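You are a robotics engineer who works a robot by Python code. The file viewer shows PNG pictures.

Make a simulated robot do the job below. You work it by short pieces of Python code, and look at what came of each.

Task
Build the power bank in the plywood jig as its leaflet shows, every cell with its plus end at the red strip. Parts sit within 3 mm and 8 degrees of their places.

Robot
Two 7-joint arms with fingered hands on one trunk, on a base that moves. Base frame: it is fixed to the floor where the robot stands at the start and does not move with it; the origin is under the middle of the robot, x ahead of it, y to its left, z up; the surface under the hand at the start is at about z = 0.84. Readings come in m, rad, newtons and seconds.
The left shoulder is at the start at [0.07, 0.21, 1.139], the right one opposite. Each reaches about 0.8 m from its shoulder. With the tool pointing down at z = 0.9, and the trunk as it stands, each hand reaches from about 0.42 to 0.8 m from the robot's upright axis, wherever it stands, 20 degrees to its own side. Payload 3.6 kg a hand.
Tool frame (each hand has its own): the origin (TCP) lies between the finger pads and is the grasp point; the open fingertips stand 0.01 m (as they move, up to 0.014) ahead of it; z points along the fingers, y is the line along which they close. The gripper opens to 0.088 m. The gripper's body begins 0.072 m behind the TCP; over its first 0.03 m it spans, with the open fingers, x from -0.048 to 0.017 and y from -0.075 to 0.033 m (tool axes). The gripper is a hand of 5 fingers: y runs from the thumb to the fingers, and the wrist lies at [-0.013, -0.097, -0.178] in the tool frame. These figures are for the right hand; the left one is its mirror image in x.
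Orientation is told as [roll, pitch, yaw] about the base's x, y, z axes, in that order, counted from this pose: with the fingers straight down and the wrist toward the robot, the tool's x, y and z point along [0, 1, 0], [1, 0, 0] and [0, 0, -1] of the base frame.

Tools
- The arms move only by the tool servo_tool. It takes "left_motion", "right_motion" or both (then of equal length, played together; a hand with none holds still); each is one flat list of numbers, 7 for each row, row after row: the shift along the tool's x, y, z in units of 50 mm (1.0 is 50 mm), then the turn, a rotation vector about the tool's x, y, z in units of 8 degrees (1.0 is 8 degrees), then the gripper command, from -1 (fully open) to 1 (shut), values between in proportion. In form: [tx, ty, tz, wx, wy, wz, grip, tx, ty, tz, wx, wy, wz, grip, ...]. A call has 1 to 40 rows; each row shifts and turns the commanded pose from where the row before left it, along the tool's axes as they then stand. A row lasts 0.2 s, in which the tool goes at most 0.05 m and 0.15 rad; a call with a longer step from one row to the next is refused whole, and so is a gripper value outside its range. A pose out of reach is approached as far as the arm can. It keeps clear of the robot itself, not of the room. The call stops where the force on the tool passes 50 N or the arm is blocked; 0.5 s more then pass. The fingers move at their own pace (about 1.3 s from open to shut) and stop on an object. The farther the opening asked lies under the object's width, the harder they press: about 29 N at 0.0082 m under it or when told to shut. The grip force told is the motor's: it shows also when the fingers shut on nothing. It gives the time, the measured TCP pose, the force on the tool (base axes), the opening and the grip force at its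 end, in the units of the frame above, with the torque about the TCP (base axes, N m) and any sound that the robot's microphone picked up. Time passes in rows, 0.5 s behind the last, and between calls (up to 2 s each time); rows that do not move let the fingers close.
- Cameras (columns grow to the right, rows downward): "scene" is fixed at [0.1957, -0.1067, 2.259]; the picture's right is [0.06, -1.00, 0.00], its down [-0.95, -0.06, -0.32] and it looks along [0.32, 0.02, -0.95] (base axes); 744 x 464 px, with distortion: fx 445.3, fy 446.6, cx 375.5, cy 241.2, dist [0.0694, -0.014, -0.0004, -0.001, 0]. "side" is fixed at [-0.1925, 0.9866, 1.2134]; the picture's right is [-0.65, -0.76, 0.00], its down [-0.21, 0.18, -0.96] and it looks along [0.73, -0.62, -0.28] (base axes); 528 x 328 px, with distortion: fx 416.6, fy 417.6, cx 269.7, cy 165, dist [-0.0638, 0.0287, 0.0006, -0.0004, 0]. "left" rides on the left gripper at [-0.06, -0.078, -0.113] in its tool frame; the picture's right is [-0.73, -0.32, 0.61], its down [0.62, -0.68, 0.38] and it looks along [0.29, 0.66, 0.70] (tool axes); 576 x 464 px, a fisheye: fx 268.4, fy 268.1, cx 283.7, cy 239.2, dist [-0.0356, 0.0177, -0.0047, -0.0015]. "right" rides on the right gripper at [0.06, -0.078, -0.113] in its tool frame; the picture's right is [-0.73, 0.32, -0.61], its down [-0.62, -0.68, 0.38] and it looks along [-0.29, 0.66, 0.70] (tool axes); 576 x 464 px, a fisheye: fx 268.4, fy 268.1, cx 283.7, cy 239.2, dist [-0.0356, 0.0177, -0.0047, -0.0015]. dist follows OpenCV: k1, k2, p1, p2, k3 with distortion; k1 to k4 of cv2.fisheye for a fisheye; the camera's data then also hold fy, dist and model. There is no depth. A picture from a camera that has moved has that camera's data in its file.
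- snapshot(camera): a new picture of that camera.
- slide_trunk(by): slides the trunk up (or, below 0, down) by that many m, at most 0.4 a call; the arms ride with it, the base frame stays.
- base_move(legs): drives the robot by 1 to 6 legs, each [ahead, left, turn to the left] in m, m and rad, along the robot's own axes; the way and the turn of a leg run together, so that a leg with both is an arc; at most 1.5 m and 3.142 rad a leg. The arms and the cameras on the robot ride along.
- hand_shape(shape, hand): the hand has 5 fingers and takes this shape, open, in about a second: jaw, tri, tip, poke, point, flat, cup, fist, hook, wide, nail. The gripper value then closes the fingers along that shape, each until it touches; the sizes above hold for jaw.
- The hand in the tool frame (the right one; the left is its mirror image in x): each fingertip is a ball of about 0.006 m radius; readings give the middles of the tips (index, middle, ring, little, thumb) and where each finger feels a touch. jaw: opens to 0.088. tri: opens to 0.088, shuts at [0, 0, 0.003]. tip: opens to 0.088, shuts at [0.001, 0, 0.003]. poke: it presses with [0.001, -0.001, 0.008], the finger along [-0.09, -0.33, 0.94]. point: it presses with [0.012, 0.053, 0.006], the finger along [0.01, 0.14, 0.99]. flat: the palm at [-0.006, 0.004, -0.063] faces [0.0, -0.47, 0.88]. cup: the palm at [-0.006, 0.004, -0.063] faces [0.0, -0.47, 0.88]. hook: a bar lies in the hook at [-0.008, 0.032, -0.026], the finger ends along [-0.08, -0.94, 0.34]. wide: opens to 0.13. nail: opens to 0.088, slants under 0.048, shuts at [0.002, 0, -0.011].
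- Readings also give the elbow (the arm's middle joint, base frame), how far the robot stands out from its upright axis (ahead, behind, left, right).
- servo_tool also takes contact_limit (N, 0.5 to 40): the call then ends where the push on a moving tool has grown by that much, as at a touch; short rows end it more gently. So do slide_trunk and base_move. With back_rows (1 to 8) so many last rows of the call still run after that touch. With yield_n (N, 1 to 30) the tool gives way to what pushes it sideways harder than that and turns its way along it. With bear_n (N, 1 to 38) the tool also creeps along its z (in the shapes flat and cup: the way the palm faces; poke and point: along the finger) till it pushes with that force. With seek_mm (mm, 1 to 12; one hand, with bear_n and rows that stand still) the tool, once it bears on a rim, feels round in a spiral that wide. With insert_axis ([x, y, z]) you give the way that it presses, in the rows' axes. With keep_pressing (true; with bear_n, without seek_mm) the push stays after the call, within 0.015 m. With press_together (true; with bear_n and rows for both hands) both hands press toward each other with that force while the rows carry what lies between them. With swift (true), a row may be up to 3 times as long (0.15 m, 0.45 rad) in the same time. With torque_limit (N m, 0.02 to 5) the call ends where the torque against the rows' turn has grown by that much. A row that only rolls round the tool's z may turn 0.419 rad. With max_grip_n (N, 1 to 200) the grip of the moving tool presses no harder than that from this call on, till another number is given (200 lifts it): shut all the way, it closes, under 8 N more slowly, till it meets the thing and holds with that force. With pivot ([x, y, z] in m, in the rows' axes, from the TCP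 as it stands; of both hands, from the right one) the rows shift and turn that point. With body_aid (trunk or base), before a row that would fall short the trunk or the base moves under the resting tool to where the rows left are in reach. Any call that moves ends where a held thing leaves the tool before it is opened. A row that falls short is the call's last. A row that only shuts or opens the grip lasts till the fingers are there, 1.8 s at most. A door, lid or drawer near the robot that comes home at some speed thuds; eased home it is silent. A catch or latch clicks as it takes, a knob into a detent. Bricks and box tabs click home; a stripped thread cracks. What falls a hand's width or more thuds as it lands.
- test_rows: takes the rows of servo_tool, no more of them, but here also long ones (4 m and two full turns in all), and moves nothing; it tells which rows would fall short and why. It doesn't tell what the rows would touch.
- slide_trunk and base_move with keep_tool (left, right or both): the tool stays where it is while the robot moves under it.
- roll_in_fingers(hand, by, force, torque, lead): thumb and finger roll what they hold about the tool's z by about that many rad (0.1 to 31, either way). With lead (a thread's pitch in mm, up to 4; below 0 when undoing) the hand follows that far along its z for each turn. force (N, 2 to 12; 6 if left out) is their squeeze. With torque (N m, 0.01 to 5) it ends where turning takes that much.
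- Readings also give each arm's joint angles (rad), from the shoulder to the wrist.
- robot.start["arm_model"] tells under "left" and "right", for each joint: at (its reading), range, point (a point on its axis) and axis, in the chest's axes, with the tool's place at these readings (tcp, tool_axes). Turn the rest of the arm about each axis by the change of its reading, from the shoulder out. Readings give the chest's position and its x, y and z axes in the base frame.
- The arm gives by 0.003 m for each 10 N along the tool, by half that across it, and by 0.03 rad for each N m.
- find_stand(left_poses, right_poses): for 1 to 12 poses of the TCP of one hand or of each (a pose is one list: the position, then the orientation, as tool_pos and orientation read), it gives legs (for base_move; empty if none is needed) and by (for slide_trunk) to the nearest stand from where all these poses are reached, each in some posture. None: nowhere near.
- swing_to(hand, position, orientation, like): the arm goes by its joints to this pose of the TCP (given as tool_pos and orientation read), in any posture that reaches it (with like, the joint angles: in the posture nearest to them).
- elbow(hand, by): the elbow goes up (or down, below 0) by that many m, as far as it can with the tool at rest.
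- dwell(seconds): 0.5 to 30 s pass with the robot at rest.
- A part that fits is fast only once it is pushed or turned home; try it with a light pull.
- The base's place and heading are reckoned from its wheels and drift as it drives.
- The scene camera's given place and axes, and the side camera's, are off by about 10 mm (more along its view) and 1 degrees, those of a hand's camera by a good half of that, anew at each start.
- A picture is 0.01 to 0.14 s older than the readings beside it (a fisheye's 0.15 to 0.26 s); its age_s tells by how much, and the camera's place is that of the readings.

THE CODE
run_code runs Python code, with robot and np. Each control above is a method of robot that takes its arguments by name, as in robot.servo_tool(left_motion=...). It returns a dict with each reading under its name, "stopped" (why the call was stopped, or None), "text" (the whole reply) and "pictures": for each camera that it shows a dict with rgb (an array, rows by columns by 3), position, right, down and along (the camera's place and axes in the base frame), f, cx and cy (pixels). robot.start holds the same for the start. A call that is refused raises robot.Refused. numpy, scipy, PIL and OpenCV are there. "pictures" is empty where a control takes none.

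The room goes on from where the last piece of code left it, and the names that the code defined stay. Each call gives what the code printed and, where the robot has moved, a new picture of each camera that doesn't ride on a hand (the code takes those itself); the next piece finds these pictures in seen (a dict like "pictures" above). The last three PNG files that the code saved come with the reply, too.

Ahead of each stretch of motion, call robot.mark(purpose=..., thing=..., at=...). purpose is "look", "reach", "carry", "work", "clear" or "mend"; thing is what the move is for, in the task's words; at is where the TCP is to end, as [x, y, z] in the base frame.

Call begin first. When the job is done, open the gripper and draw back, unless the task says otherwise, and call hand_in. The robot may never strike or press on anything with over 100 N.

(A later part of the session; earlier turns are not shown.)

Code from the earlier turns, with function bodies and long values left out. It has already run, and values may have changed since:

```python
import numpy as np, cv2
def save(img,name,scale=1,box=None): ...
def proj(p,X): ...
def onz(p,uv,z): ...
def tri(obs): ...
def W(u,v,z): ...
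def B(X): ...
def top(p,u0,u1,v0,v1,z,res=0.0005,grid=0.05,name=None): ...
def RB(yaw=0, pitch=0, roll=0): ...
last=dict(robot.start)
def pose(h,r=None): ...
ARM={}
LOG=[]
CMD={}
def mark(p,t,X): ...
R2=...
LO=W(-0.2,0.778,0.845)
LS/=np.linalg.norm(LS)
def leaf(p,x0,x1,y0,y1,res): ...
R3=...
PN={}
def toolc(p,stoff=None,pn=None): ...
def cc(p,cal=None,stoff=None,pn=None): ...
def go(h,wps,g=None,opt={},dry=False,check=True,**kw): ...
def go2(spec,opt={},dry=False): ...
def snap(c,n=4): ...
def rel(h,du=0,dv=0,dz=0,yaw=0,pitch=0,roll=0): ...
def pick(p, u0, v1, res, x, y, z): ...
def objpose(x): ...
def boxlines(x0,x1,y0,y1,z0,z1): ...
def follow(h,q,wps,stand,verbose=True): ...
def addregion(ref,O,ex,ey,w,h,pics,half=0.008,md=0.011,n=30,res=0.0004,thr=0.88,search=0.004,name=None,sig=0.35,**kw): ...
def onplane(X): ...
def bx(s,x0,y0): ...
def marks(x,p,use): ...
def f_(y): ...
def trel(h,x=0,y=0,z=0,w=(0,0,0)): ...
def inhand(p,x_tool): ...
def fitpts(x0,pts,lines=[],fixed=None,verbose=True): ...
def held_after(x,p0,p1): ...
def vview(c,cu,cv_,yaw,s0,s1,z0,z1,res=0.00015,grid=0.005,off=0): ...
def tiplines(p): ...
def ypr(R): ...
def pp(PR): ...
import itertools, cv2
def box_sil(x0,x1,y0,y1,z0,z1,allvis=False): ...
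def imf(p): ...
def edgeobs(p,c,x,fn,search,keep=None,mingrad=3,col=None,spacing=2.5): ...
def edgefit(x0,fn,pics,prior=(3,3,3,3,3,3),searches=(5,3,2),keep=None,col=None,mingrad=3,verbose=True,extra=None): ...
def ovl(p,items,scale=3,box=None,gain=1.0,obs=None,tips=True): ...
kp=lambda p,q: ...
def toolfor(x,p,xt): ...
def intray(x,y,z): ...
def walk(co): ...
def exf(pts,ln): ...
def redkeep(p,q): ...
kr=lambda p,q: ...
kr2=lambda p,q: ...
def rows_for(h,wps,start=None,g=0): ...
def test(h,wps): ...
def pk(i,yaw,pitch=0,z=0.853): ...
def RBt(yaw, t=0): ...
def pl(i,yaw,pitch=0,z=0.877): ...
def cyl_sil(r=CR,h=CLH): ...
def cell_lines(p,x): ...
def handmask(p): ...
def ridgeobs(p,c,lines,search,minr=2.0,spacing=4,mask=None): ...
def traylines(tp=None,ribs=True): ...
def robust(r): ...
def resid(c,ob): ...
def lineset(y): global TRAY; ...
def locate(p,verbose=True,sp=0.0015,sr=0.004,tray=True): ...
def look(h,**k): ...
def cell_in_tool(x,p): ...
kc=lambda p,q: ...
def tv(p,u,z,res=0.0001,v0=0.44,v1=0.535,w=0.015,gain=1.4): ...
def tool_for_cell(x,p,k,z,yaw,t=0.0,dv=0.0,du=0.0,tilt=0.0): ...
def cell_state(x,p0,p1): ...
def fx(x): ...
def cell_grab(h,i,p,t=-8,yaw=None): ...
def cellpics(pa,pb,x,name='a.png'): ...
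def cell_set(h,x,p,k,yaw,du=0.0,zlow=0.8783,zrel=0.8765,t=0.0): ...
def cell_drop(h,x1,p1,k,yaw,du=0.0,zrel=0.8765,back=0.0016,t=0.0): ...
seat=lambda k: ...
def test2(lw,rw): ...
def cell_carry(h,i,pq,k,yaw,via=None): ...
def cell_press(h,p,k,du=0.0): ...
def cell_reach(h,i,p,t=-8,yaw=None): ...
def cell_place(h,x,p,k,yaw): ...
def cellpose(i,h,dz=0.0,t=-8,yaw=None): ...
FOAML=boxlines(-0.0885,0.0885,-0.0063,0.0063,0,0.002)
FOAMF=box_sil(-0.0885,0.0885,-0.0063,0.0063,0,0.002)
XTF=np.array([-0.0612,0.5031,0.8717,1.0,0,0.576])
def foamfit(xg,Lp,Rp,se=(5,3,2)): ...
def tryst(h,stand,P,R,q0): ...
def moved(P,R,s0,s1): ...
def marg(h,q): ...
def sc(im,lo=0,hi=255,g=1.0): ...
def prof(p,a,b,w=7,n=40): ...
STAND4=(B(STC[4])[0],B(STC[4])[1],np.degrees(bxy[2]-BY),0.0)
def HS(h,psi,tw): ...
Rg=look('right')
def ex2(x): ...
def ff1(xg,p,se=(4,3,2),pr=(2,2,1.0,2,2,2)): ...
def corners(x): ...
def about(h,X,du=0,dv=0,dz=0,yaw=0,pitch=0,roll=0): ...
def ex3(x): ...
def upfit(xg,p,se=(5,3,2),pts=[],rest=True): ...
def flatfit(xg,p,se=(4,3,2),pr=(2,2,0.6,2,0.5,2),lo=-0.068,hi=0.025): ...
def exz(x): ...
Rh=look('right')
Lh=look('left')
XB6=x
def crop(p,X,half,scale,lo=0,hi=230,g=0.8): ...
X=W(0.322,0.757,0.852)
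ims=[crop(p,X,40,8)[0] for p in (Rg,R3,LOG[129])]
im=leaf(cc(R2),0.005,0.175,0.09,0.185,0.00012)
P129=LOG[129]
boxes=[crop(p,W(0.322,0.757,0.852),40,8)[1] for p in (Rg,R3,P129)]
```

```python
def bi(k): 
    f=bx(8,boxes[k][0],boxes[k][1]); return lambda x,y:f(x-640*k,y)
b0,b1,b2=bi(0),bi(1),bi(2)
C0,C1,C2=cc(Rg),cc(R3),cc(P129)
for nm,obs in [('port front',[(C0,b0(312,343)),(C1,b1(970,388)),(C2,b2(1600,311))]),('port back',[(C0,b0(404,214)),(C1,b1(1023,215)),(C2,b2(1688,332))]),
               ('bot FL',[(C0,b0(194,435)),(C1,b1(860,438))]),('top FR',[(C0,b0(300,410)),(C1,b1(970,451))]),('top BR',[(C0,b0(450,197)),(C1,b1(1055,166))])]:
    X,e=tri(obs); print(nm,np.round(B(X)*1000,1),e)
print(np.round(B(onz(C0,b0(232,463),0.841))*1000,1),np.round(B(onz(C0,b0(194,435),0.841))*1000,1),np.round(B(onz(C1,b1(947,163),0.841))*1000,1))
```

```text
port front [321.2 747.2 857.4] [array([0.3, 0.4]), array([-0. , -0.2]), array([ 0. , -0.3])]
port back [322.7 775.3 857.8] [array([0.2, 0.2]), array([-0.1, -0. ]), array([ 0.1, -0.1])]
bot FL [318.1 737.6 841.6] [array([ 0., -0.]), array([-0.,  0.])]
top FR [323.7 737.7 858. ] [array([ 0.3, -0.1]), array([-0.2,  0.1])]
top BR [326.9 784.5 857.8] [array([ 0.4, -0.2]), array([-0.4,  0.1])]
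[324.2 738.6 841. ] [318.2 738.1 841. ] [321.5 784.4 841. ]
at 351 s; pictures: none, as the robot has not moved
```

```python
XP0=np.array([0.3220,0.7612,0.8413,0,0,-3.3])
PORTL=boxlines(-0.003,0.003,-0.0233,0.0233,0,0.0163); PORTF=box_sil(-0.003,0.003,-0.0233,0.0233,0,0.0163)
XP0=edgefit(XP0,PORTF,[Rg,R3],prior=(1,1,0.5,0.1,0.1,2),searches=(2,1.5))
for nm,uv in [('teal FL top',b0(455,425)),('teal BL top',b0(557,212))]:
    print(nm,[np.round(B(onz(C0,uv,z))*1000,1) for z in (0.846,0.850)])
print(np.round(B(onz(C0,b0(425,440),0.841))*1000,1))
print(tri([(C0,b0(455,425)),(C1,b1(1050,340))]), np.round(B(tri([(C0,b0(455,425)),(C1,b1(1050,340))])[0])*1000,1))
CMD['left']=pose('left'); CMD['right']=pose('right')
qR=last['right_joint angles']
wr=[(W(-0.05,0.512,0.925),RB(0,0,10)),(W(0.15,0.62,0.94),RB(35)),(W(0.322,0.755,0.915),RB(82)),(W(0.322,0.763,0.857),RB(82))]
q,_=follow('right',qR,wr+[(W(0.322,0.755,0.915),RB(82)),(W(0.065,0.49,0.915),RB(86)),(W(0.065,0.49,0.873),RB(86))],STAND4)
print(test('right',wr))
wl=[(W(-0.12,0.53,0.94),RB(-35)),(W(0.005,0.55,0.90),RB(-10)),(W(0.005,0.515,0.88),RB(-10))]
print(test('left',wl)); q,_=follow('left',last['left_joint angles'],wl,STAND4)
print(np.round([ARM['right']['rng'].T,ARM['left']['rng'].T],2))
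```

```text
fit [322.16 760.98 841.7    0.     0.01  -3.34] sd [0.22 0.35 0.31 0.1  0.1  0.6 ] n [32, 34] med 0.2
teal FL top [array([346.5, 764.2, 846. ]), array([344.9, 760.3, 850. ])]
teal BL top [array([345.6, 811.4, 846. ]), array([344.1, 806.5, 850. ])]
[345.5 763.3 841. ]
(array([ 0.8336125 , -0.06417124,  0.849097  ]), [array([ 0.2, -0.1]), array([-0.1,  0.1])]) [345.4 761.4 849.1]
[-50. 512. 925.] err 0.1 end 0.0 [ 1.83 -0.08 -1.93  1.76  1.13 -1.41  2.32] elbow [0.24 0.52 1.21]
[150. 620. 940.] err 0.1 end 0.1 [ 2.06  0.69 -2.21  2.14  1.01 -0.88  1.42] elbow [0.48 0.53 1.24]
[322. 755. 915.] err 0.2 end 0.1 [ 1.8   1.02 -2.07  1.37  2.33 -0.9  -1.07] elbow [0.56 0.51 1.17]
[322. 763. 857.] err 0.1 end 0.1 [ 1.64  0.96 -2.05  1.27  2.39 -0.83 -1.2 ] elbow [0.55 0.52 1.14]
[322. 755. 915.] err 0.0 end 0.0 [ 1.8   1.02 -2.07  1.37  2.34 -0.9  -1.08] elbow [0.56 0.51 1.17]
[ 65. 490. 915.] err 0.2 end 0.1 [ 2.04  0.43 -2.23  2.17  1.13 -0.43  0.84] elbow [0.4  0.54 1.25]
[ 65. 490. 873.] err 0.1 end 0.0 [ 1.88  0.44 -2.22  2.14  0.94 -0.47  0.91] elbow [0.4  0.56 1.21]
every row is in reach
left hand would fall short: row 2, 3 (row 2: the arm would meet the other arm; short by 0.092 m and 0.297 rad; the last pose is in reach with the trunk moved by -0.15 m; with body_aid the robot looks for a place from which the rows are in reach)
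left fingertips at the last pose, as now bent (base frame): [[0.488, 0.168, 0.878], [0.483, 0.177, 0.92], [0.477, 0.189, 0.927], [0.474, 0.2, 0.932], [0.485, 0.164, 0.915]]
[-120.  530.  940.] err 0.2 end 0.0 [ 1.86  1.06 -1.99  1.97  1.7  -0.72 -0.11] elbow [-0.31  0.2   1.18]
[  5. 550. 900.] err 0.2 end 0.1 [ 1.75  0.68 -1.98  2.13  0.89 -0.93  1.23] elbow [-0.26  0.3   1.17]
[  5. 515. 880.] err 0.0 end 0.0 [ 1.7   0.74 -2.01  2.25  0.75 -0.97  1.32] elbow [-0.27  0.29  1.16]
[[[-1.15 -0.4  -2.57  0.03 -2.86 -1.41 -3.  ]
  [ 2.97  2.57  2.57  2.51  2.86  1.41  3.  ]]

 [[-1.15 -0.4  -2.57  0.03 -2.86 -1.41 -3.  ]
  [ 2.97  2.57  2.57  2.51  2.86  1.41  3.  ]]]
at 351 s; pictures: scene, side
```

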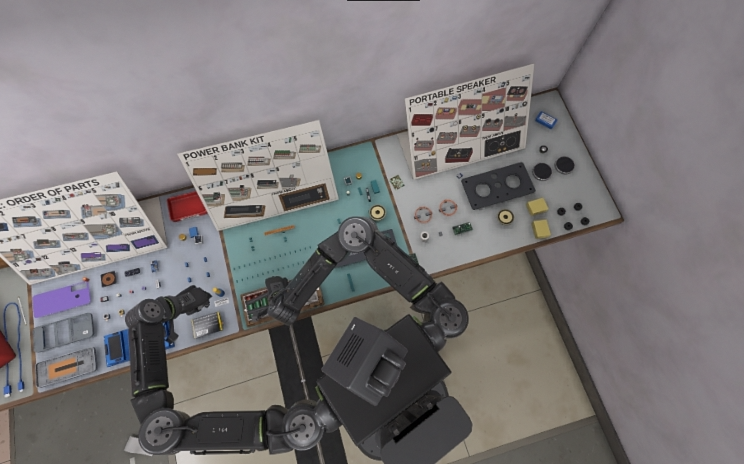

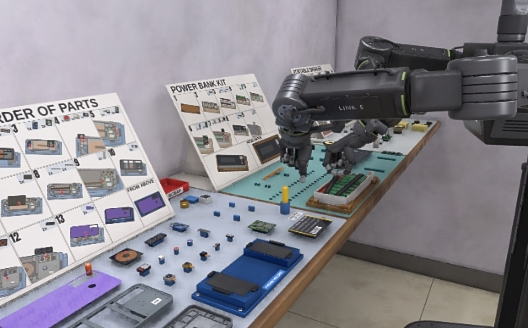

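```python
spec={'right':dict(wps=[(W(-0.055,0.512,0.92),RB(0,0,10)),(W(0.15,0.62,0.945),RB(35)),(W(0.325,0.762,0.905),RB(82))],hold=1),
      'left':dict(wps=[(W(-0.13,0.53,0.935),RB(-35)),(W(0.005,0.553,0.893),RB(-8))])}
mark('mend','second foam strip',W(0.005,0.553,0.893))
r=go2(spec)
Li=look('left'); Ri=look('right',tray=False)
P,R=toolc(Li); print(r['left_fingertips'][0],np.round(B(P+R@np.array(last['left_fingertips'][0]))*1000,1))
x=edgefit(XB6,FOAMF,[Rh,Lh,Li],prior=(2,3,1.5,4,1.5,2),searches=(3,2,2),keep=lambda p,q:q[0]<-0.01 or p['id']==Li['id']); corners(x); XB7=x
save(ovl(Li,[(objpose(XB7),FOAML,(0,255,0)),(objpose(XTF),FOAML,(255,0,255))],3,(60,130,480,464),1.3),'a.png')
save(ovl(Ri,[(objpose(XP0),PORTL,(0,255,0))],2,None,1.2),'b.png')
```

```text
right uvz [327.7 762.2 905.7] rpy [ 0.1 -0.2 81.8] F [ 0.7  0.6 -0.4] w 0.0002 gf 4.8 q [1.653, 1.033, -1.876, 1.33, 2.238, -0.958, -1.059]
left uvz [  7.5 554.8 893.9] rpy [ 0.1  0.  -7.6] F [-0.1 -0.7  0.8] w 0.0 gf 0.1 q [1.71, 0.668, -1.953, 2.115, 0.86, -0.97, 1.267]
{'time_s': 354.8, "left joints allow a turn about the tool's z of": [0.524, -2.269], "right joints allow a turn about the tool's z of": [2.793, -0.524], 'stops so far': '1, the hardest at 60 N'} {}
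   right err mm [2.7 0.2 0.7] deg [-0.03  0.18 -0.19]
   left err mm [2.5 1.8 0.9] deg [0.01 0.06 0.38]
left 265 pts 118 ridge 115 med 0.21 corr [-1.7 -0.5  0.5] [-0.03  0.14 -0.01] sd [0.1 0.1 0.1] tool [  5.6 551.8 895.3] [-7.86  0.17  0.04]
right 266 pts 64 ridge 0 med None corr [ 0.4 -0.7 -0.5] [-0.01  0.2   0.32] sd [0.2 0.1 0.2] tool [327.  758.4 906.3] [81.98 -0.1   0.36]
[-0.0022, 0.0014, 0.0034] [  7.9 552.8 891.9]
fit [-62.59 514.4  874.34   8.95  -0.94  10.  ] sd [0.28 0.41 0.75 2.1  0.53 0.29] n [95, 35, 163] med 0.26
  end -1 [array([-148.6,  492.8,  872.9]), array([-150.8,  505. ,  874.9])]
  end 1 [array([ 25.7, 523.5, 875.8]), array([ 23.5, 535.7, 877.8])]
at 355 s; pictures: scene, side, a.png, b.png
```

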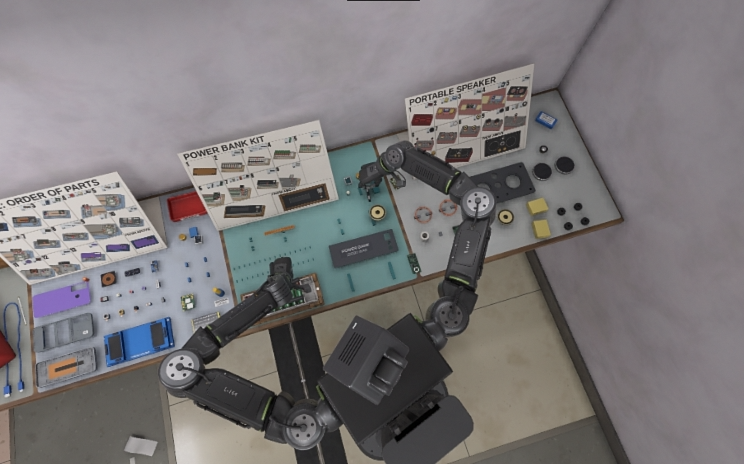

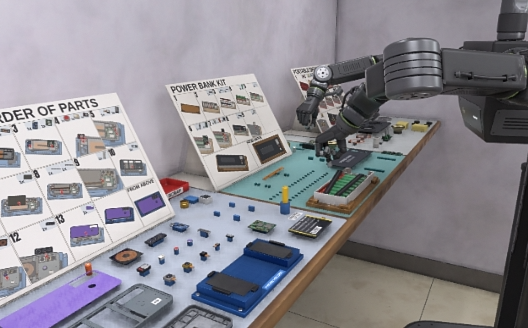

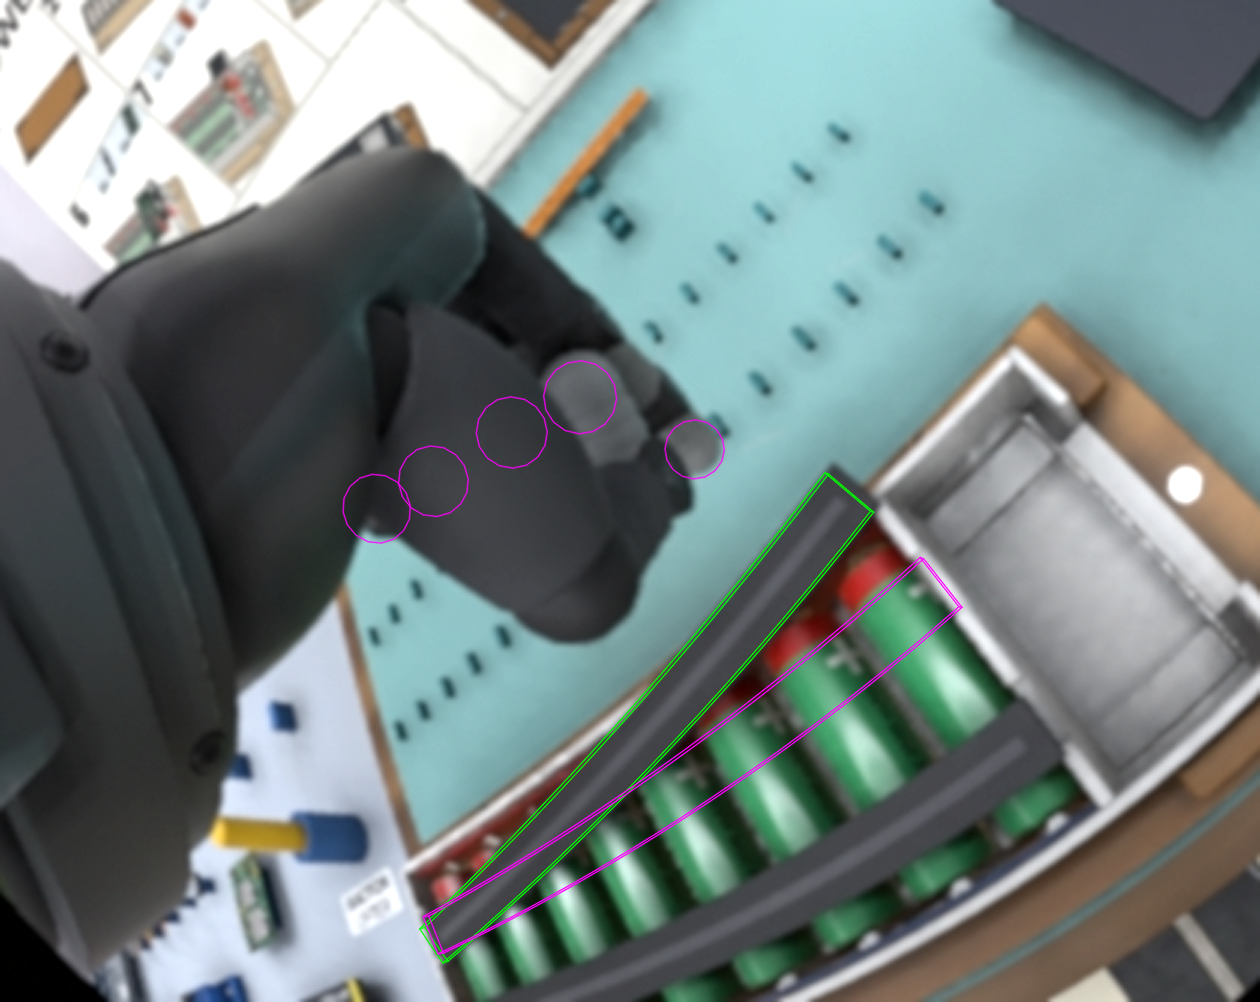

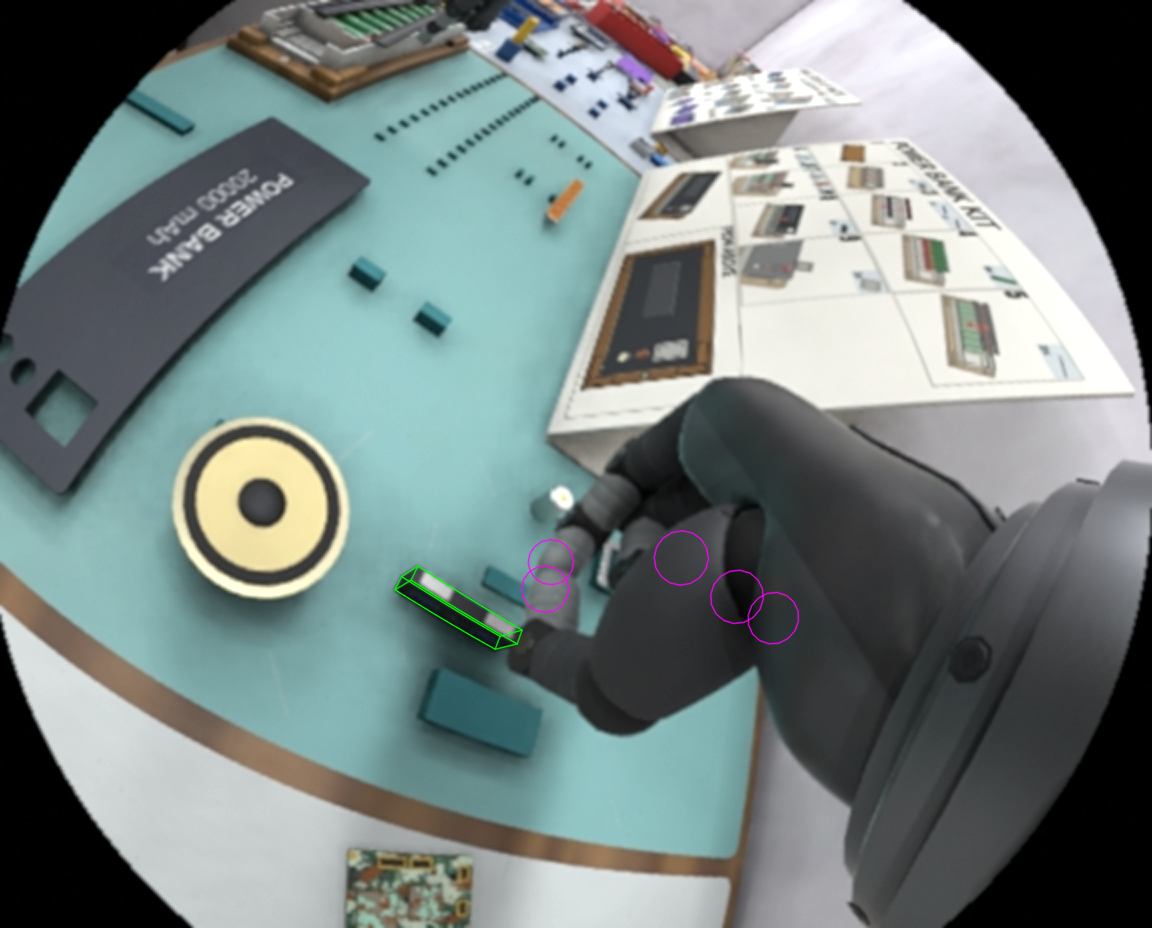

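```python
Pc,Rc=toolc(Li); Pm,Rm=pose('left'); CMD['left']=(Pm,Rm)
ball=Pc+Rc@np.array(last['left_fingertips'][0]); 
T=lambda u,v,z:(Pm+W(u,v,z)-ball,Rm)
wps=[T(0.0052,0.542,0.878),T(0.0052,0.535,0.878),T(0.0052,0.5305,0.8805),T(0.0052,0.525,0.8808),T(0.0052,0.5205,0.879),T(0.0052,0.518,0.8775)]
mark('mend','second foam strip',wps[-1][0])
r=go('left',wps,step=0.0045,blend=0.002,opt=dict(contact_limit=7),hold=1)
Lj=look('left')
P,R=toolc(Lj); print(r['left_fingertips'][0],np.round(B(P+R@np.array(last['left_fingertips'][0]))*1000,1))
save(ovl(Lj,[(objpose(XTF),FOAML,(255,0,255))],3,(60,130,480,464),1.3),'a.png')
top(cc(Lj),-0.17,0.08,0.44,0.545,0.8737,0.0002,0.01,'b.png')
```

```text
STOPPED stopped in row 12 (left hand): the force on the tool changed by as much as was asked; the commanded pose now lies on the row's line, as far along as the tool got
left uvz [  4.8 524.7 882.2] rpy [ 0.2 -0.3 -7.6] F [-0.3  3.2  0.8] w 0.0 gf 0.0 q [1.667, 0.733, -1.962, 2.229, 0.756, -1.014, 1.326]
{'time_s': 357.8, "left joints allow a turn about the tool's z of": [0.524, -2.269], 'stops so far': '1, the hardest at 60 N', 'stopped in row 12 (left hand)': "the force on the tool changed by as much as was asked; the commanded pose now lies on the row's line, as far along as the tool got"} {'left_touch': [[-0.0044, 0.0072, 0.0105], None, None, None, None]}
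  err mm [-0.   4.8  2.7] deg [0.36 0.12 0.06]
left 267 pts 109 ridge 137 med 0.18 corr [-0.6 -0.6  0.7] [0.03 0.02 0.22] sd [0.1 0.1 0.2] tool [  2.9 520.7 883.1] [-7.59 -0.3   0.14]
[-0.0018, 0.0037, 0.0037] [  5.2 524.1 879.4]
at 358 s; pictures: scene, side, a.png, b.png
```

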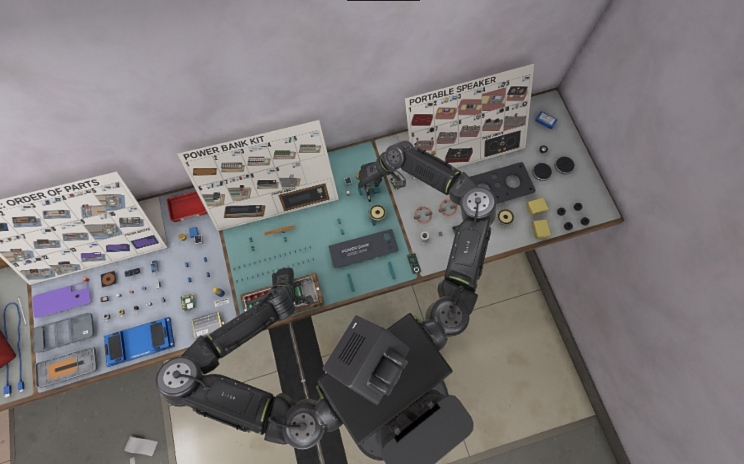

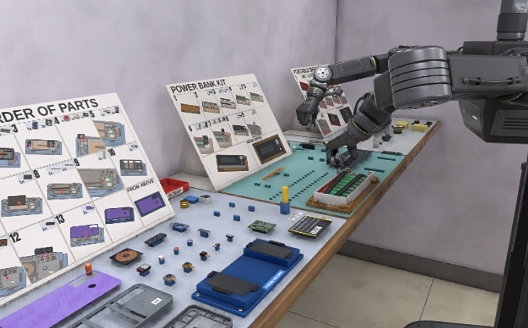

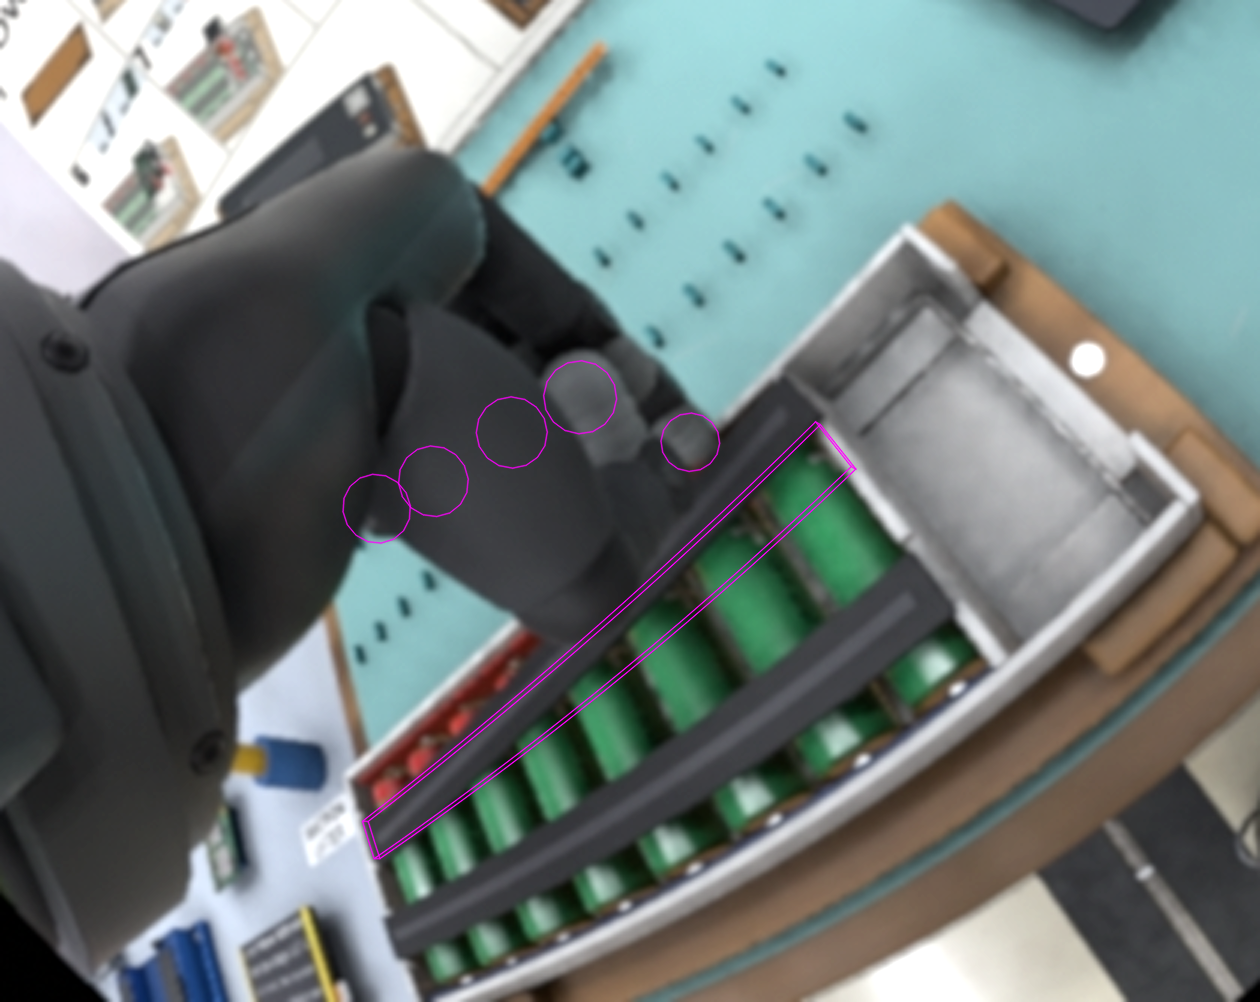

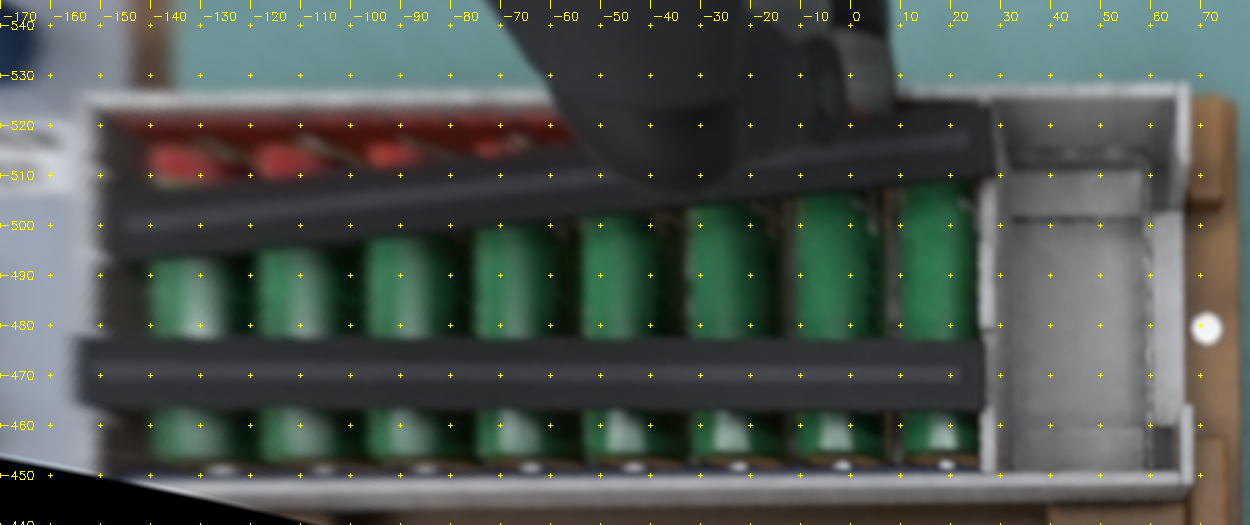

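```python
X=W(-0.150,0.486,0.873)
ims=[];boxes=[]
for p,h in ((Rh,45),(Lh,36),(Lj,36)):
    im,b_=crop(p,X,h,1,0,220,0.7); ims.append(cv2.resize(im,(720,720),interpolation=cv2.INTER_CUBIC)); boxes.append(b_)
print(boxes)
save(np.hstack(ims[:2]),'a.png'); save(ims[2],'b.png')
Sd=snap('side',n=8); save(sc(Sd['rgb'],0,230,0.8),'c.png',14,(305,160,385,210))
```

```text
[(np.int64(75), np.int64(204), np.int64(165), np.int64(294)), (np.int64(316), np.int64(150), np.int64(388), np.int64(222)), (np.int64(152), np.int64(390), np.int64(224), np.int64(462))]
at 358 s; pictures: a.png, b.png, c.png
```

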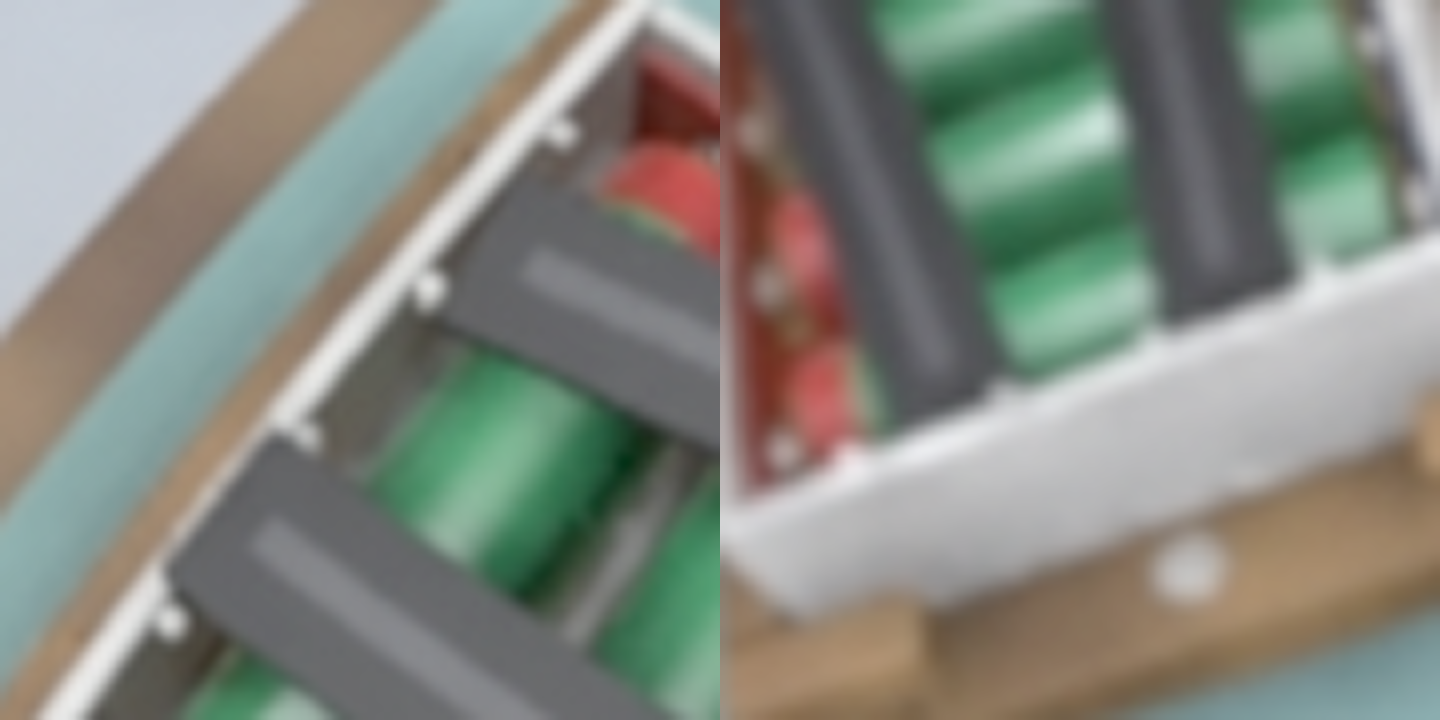

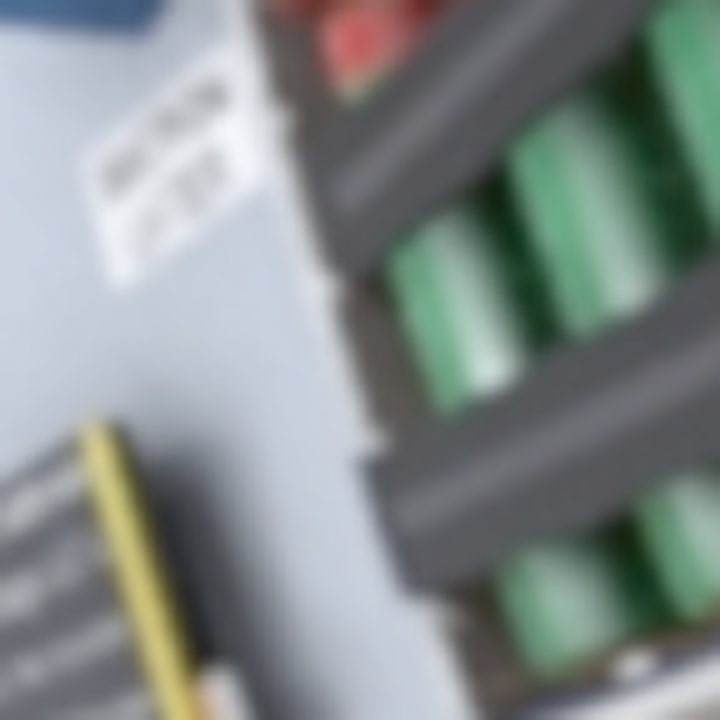

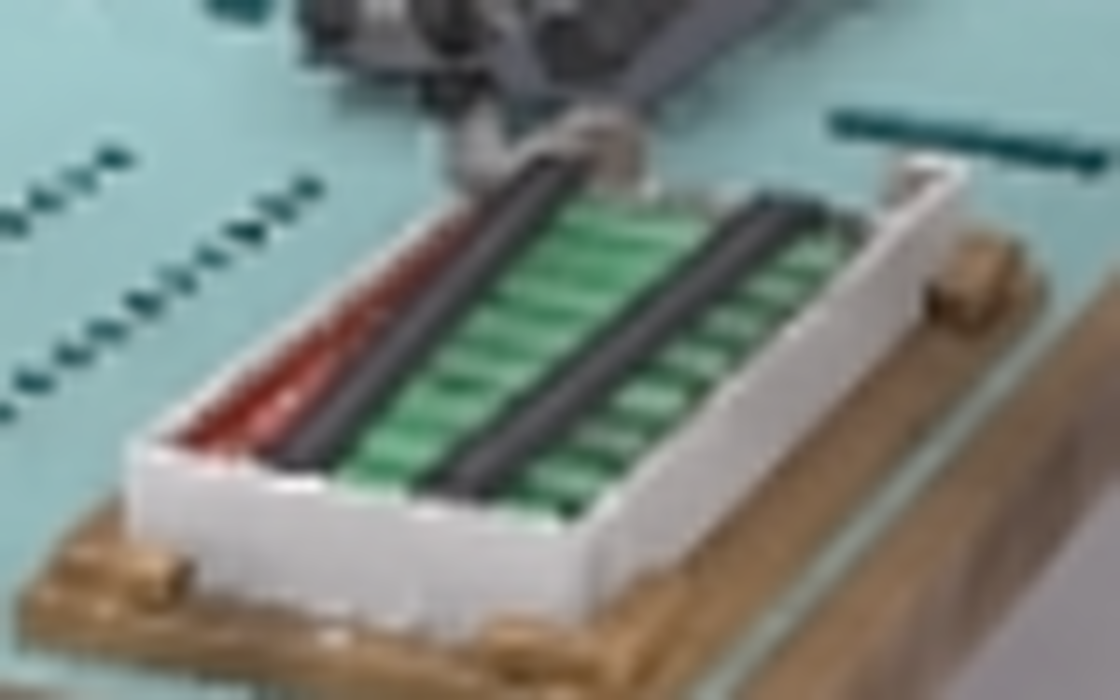

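```python
bR=bx(8,*boxes[0][:2]); bL=bx(10,*boxes[1][:2]); bJ=bx(10,*boxes[2][:2])
CR_,CL_,CJ_=cc(Rh),cc(Lh),cc(Lj)
for nm,obs in [('A back',[(CR_,bR(272,432)),(CL_,bL(440,332)),(CJ_,bJ(358,455))]),('A front',[(CR_,bR(166,575)),(CL_,bL(582,272)),(CJ_,bJ(408,592))]),
   ('A back RJ',[(CR_,bR(272,432)),(CJ_,bJ(358,455))]),
   ('A stripe end',[(CR_,bR(262,533)),(CL_,bL(500,272)),(CJ_,bJ(398,528))]),
   ('B stripe end',[(CR_,bR(527,262)),(CL_,bL(225,372))]),
   ('nib1',[(CR_,bR(172,622)),(CL_,bL(600,272)),(CJ_,bJ(445,620))]),('nib2',[(CR_,bR(305,435)),(CL_,bL(432,340)),(CJ_,bJ(375,440))]),
   ('nib3',[(CR_,bR(429,290)),(CL_,bL(287,395)),(CJ_,bJ(322,288))]),('nib4',[(CR_,bR(563,132)),(CL_,bL(130,458)),(CJ_,bJ(280,122))])]:
    X,e=tri(obs); print(nm,np.round(B(X)*1000,1),np.round(e,1).tolist())
print(np.round(B(intray(-0.1108,-0.016,0.0232))*1000,1))
print(FOAML[:3])
```

```text
A back [-151.3  477.2  875.4] [[0.4, -0.6], [0.1, -0.0], [0.2, 0.3]]
A front [-150.8  463.6  875.5] [[0.1, 0.3], [-0.6, 0.2], [0.2, 0.5]]
A back RJ [-151.3  477.1  875.4] [[0.4, -0.5], [0.2, 0.3]]
A stripe end [-147.5  470.1  876. ] [[-0.9, -0.3], [0.2, -0.4], [0.2, -0.7]]
B stripe end [-144.9  499.9  873.7] [[-0.1, 0.2], [-0.2, 0.0]]
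nib1 [-149.6  461.5  873.4] [[-0.6, -0.1], [0.3, -0.3], [-0.0, -0.6]]
nib2 [-150.2  478.7  873.7] [[-0.4, -0.4], [0.0, -0.2], [0.3, -0.2]]
nib3 [-150.1  493.6  873.9] [[-0.7, -0.8], [-0.0, -0.4], [0.6, -0.2]]
nib4 [-150.2  510.6  873.6] [[-0.8, -0.1], [-0.0, -0.2], [0.1, -0.4]]
[-494.3   16.7  873.6]
[((-0.0885, -0.0063, 0.002), (0.0885, -0.0063, 0.002)), ((-0.0885, -0.0063, 0), (0.0885, -0.0063, 0)), ((-0.0885, -0.0063, 0), (-0.0885, -0.0063, 0.002))]
at 358 s; pictures: none, as the robot has not moved
```

```python
Pc,Rc=toolc(Lj); Pm,Rm=pose('left'); CMD['left']=(Pm,Rm)
ball=Pc+Rc@np.array([-0.0022,0.0014,0.0034]); print(B(ball)*1000)
T=lambda u,v,z:(Pm+W(u,v,z)-ball,Rm)
wps=[T(0.0052,0.5245,0.8815),T(0.0052,0.520,0.8815),T(0.0052,0.517,0.8785),T(0.0052,0.5142,0.8778)]
r=go('left',wps,step=0.003,blend=0.001,opt=dict(contact_limit=7),hold=1)
Lk=look('left')
P,R=toolc(Lk); print(r['left_fingertips'][0],np.round(B(P+R@np.array(last['left_fingertips'][0]))*1000,1))
save(ovl(Lk,[],3,(60,130,480,464),1.3),'a.png')
top(cc(Lk),-0.17,0.08,0.44,0.545,0.8737,0.0002,0.01,'b.png')
```

```text
[  5.28490834 521.78358564 879.72851043]
left uvz [  5.3 515.8 882.1] rpy [ 0.2 -0.2 -7.7] F [ 0.4 -0.3  3.9] w 0.0 gf 0.1 q [1.662, 0.745, -1.962, 2.255, 0.744, -1.026, 1.335]
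{'time_s': 359.8, "left joints allow a turn about the tool's z of": [0.698, -2.269], 'stops so far': '1, the hardest at 60 N'} {'left_touch': [[-0.0018, -0.0002, 0.0075], None, None, None, None]}
  err mm [ 0.7 -1.4  1.8] deg [-0.11  0.02 -0.11]
left 269 pts 109 ridge 144 med 0.18 corr [-1.5 -1.4  0.4] [0.   0.08 0.19] sd [0.1 0.1 0.2] tool [  3.8 513.4 882. ] [-7.65 -0.18  0.13]
[-0.0018, -0.0003, 0.002] [  5.6 512.9 880. ]
at 360 s; pictures: scene, side, a.png, b.png
```

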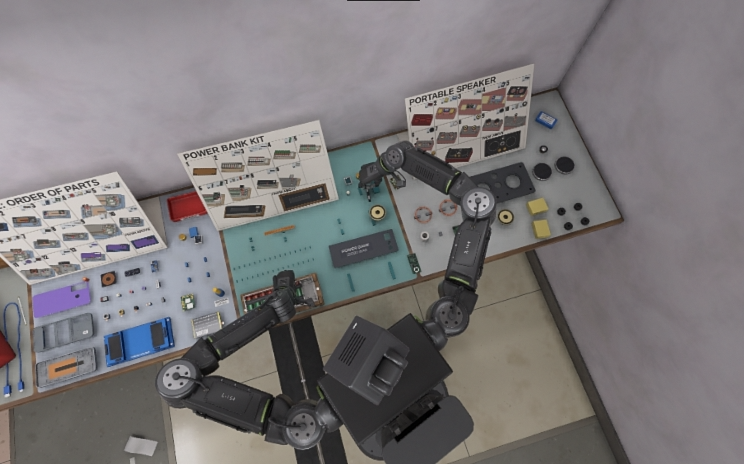

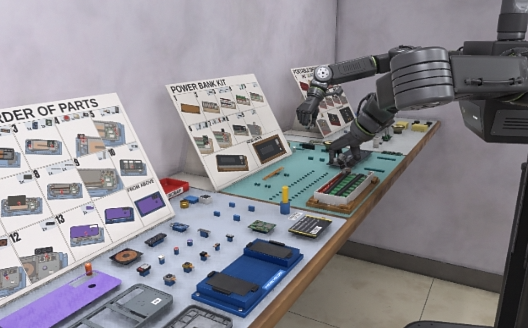

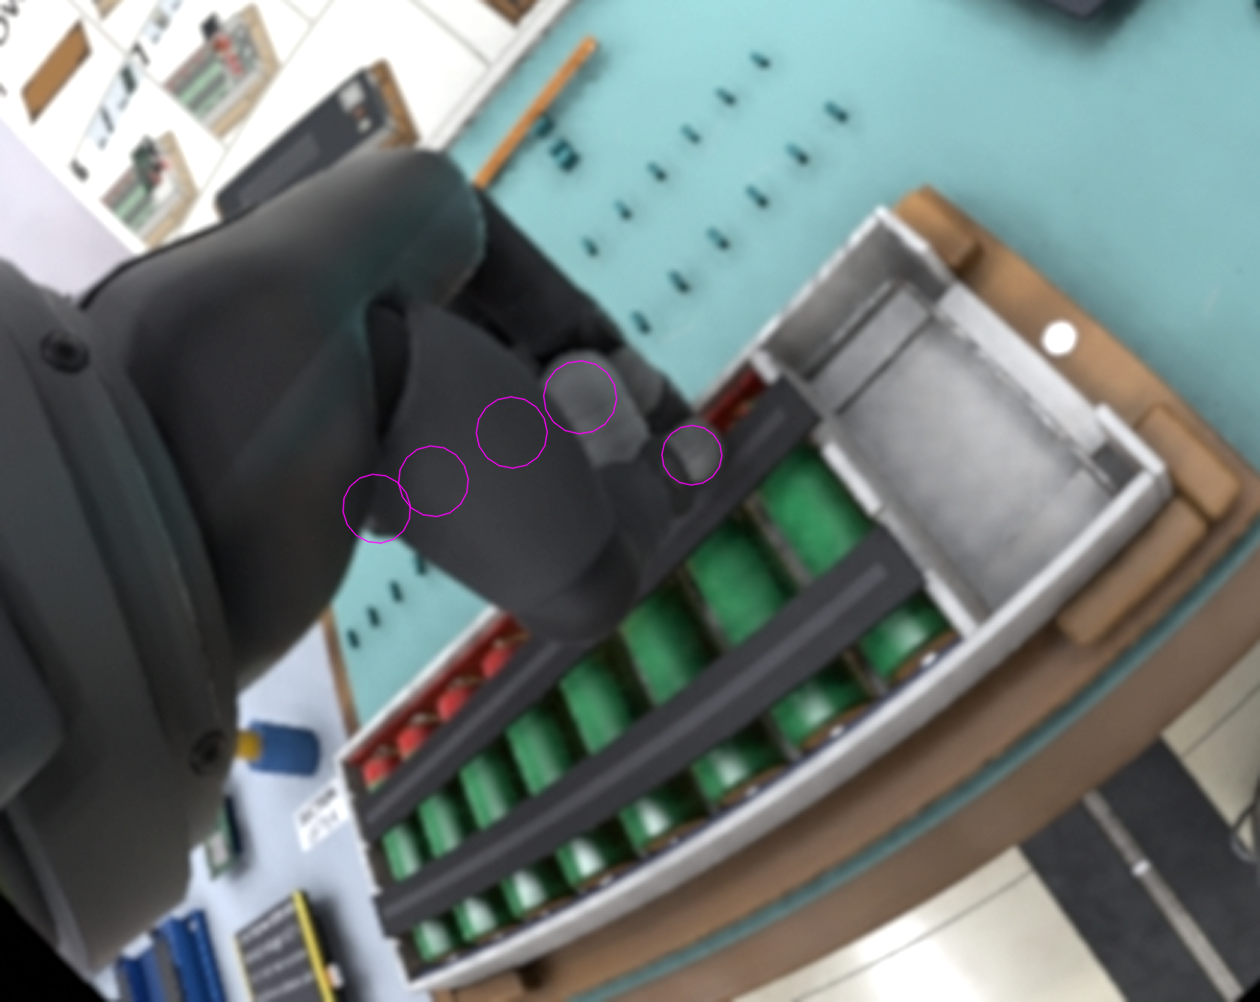

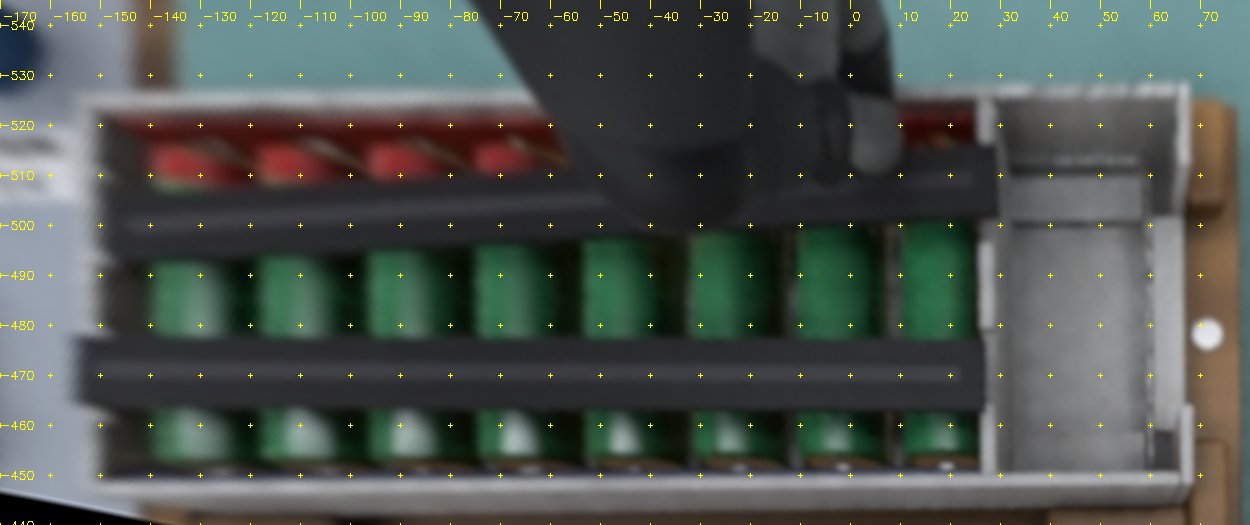

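```python
r=go('left',[rel('left',-0.0012,-0.0035,0.0006)],step=0.002,opt=dict(contact_limit=7),hold=1)
Ll=look('left')
P,R=toolc(Ll); print(r['left_fingertips'][0],np.round(B(P+R@np.array(last['left_fingertips'][0]))*1000,1))
save(ovl(Ll,[],6,(230,210,410,360),1.3),'a.png')
top(cc(Ll),-0.17,0.08,0.44,0.545,0.8737,0.0002,0.01,'b.png')
```

```text
left uvz [  2.6 512.5 882.7] rpy [ 0.1 -0.3 -7.7] F [2.7 1.8 3.9] w 0.0 gf 0.0 q [1.662, 0.757, -1.962, 2.267, 0.74, -1.03, 1.335]
{'time_s': 360.7, "left joints allow a turn about the tool's z of": [0.698, -2.269], 'stops so far': '1, the hardest at 60 N'} {'left_touch': [[-0.002, 0.0016, 0.008], None, None, None, None]}
  err mm [-0.9 -1.1  1.8] deg [-0.02 -0.11 -0.12]
left 270 pts 109 ridge 142 med 0.18 corr [-0.1 -1.1  1.5] [0.02 0.04 0.26] sd [0.1 0.1 0.2] tool [  3.  510.4 882.8] [-7.65 -0.22  0.1 ]
[-0.002, 0.002, 0.0033] [  5.3 512.1 879.5]
at 361 s; pictures: scene, side, a.png, b.png
```

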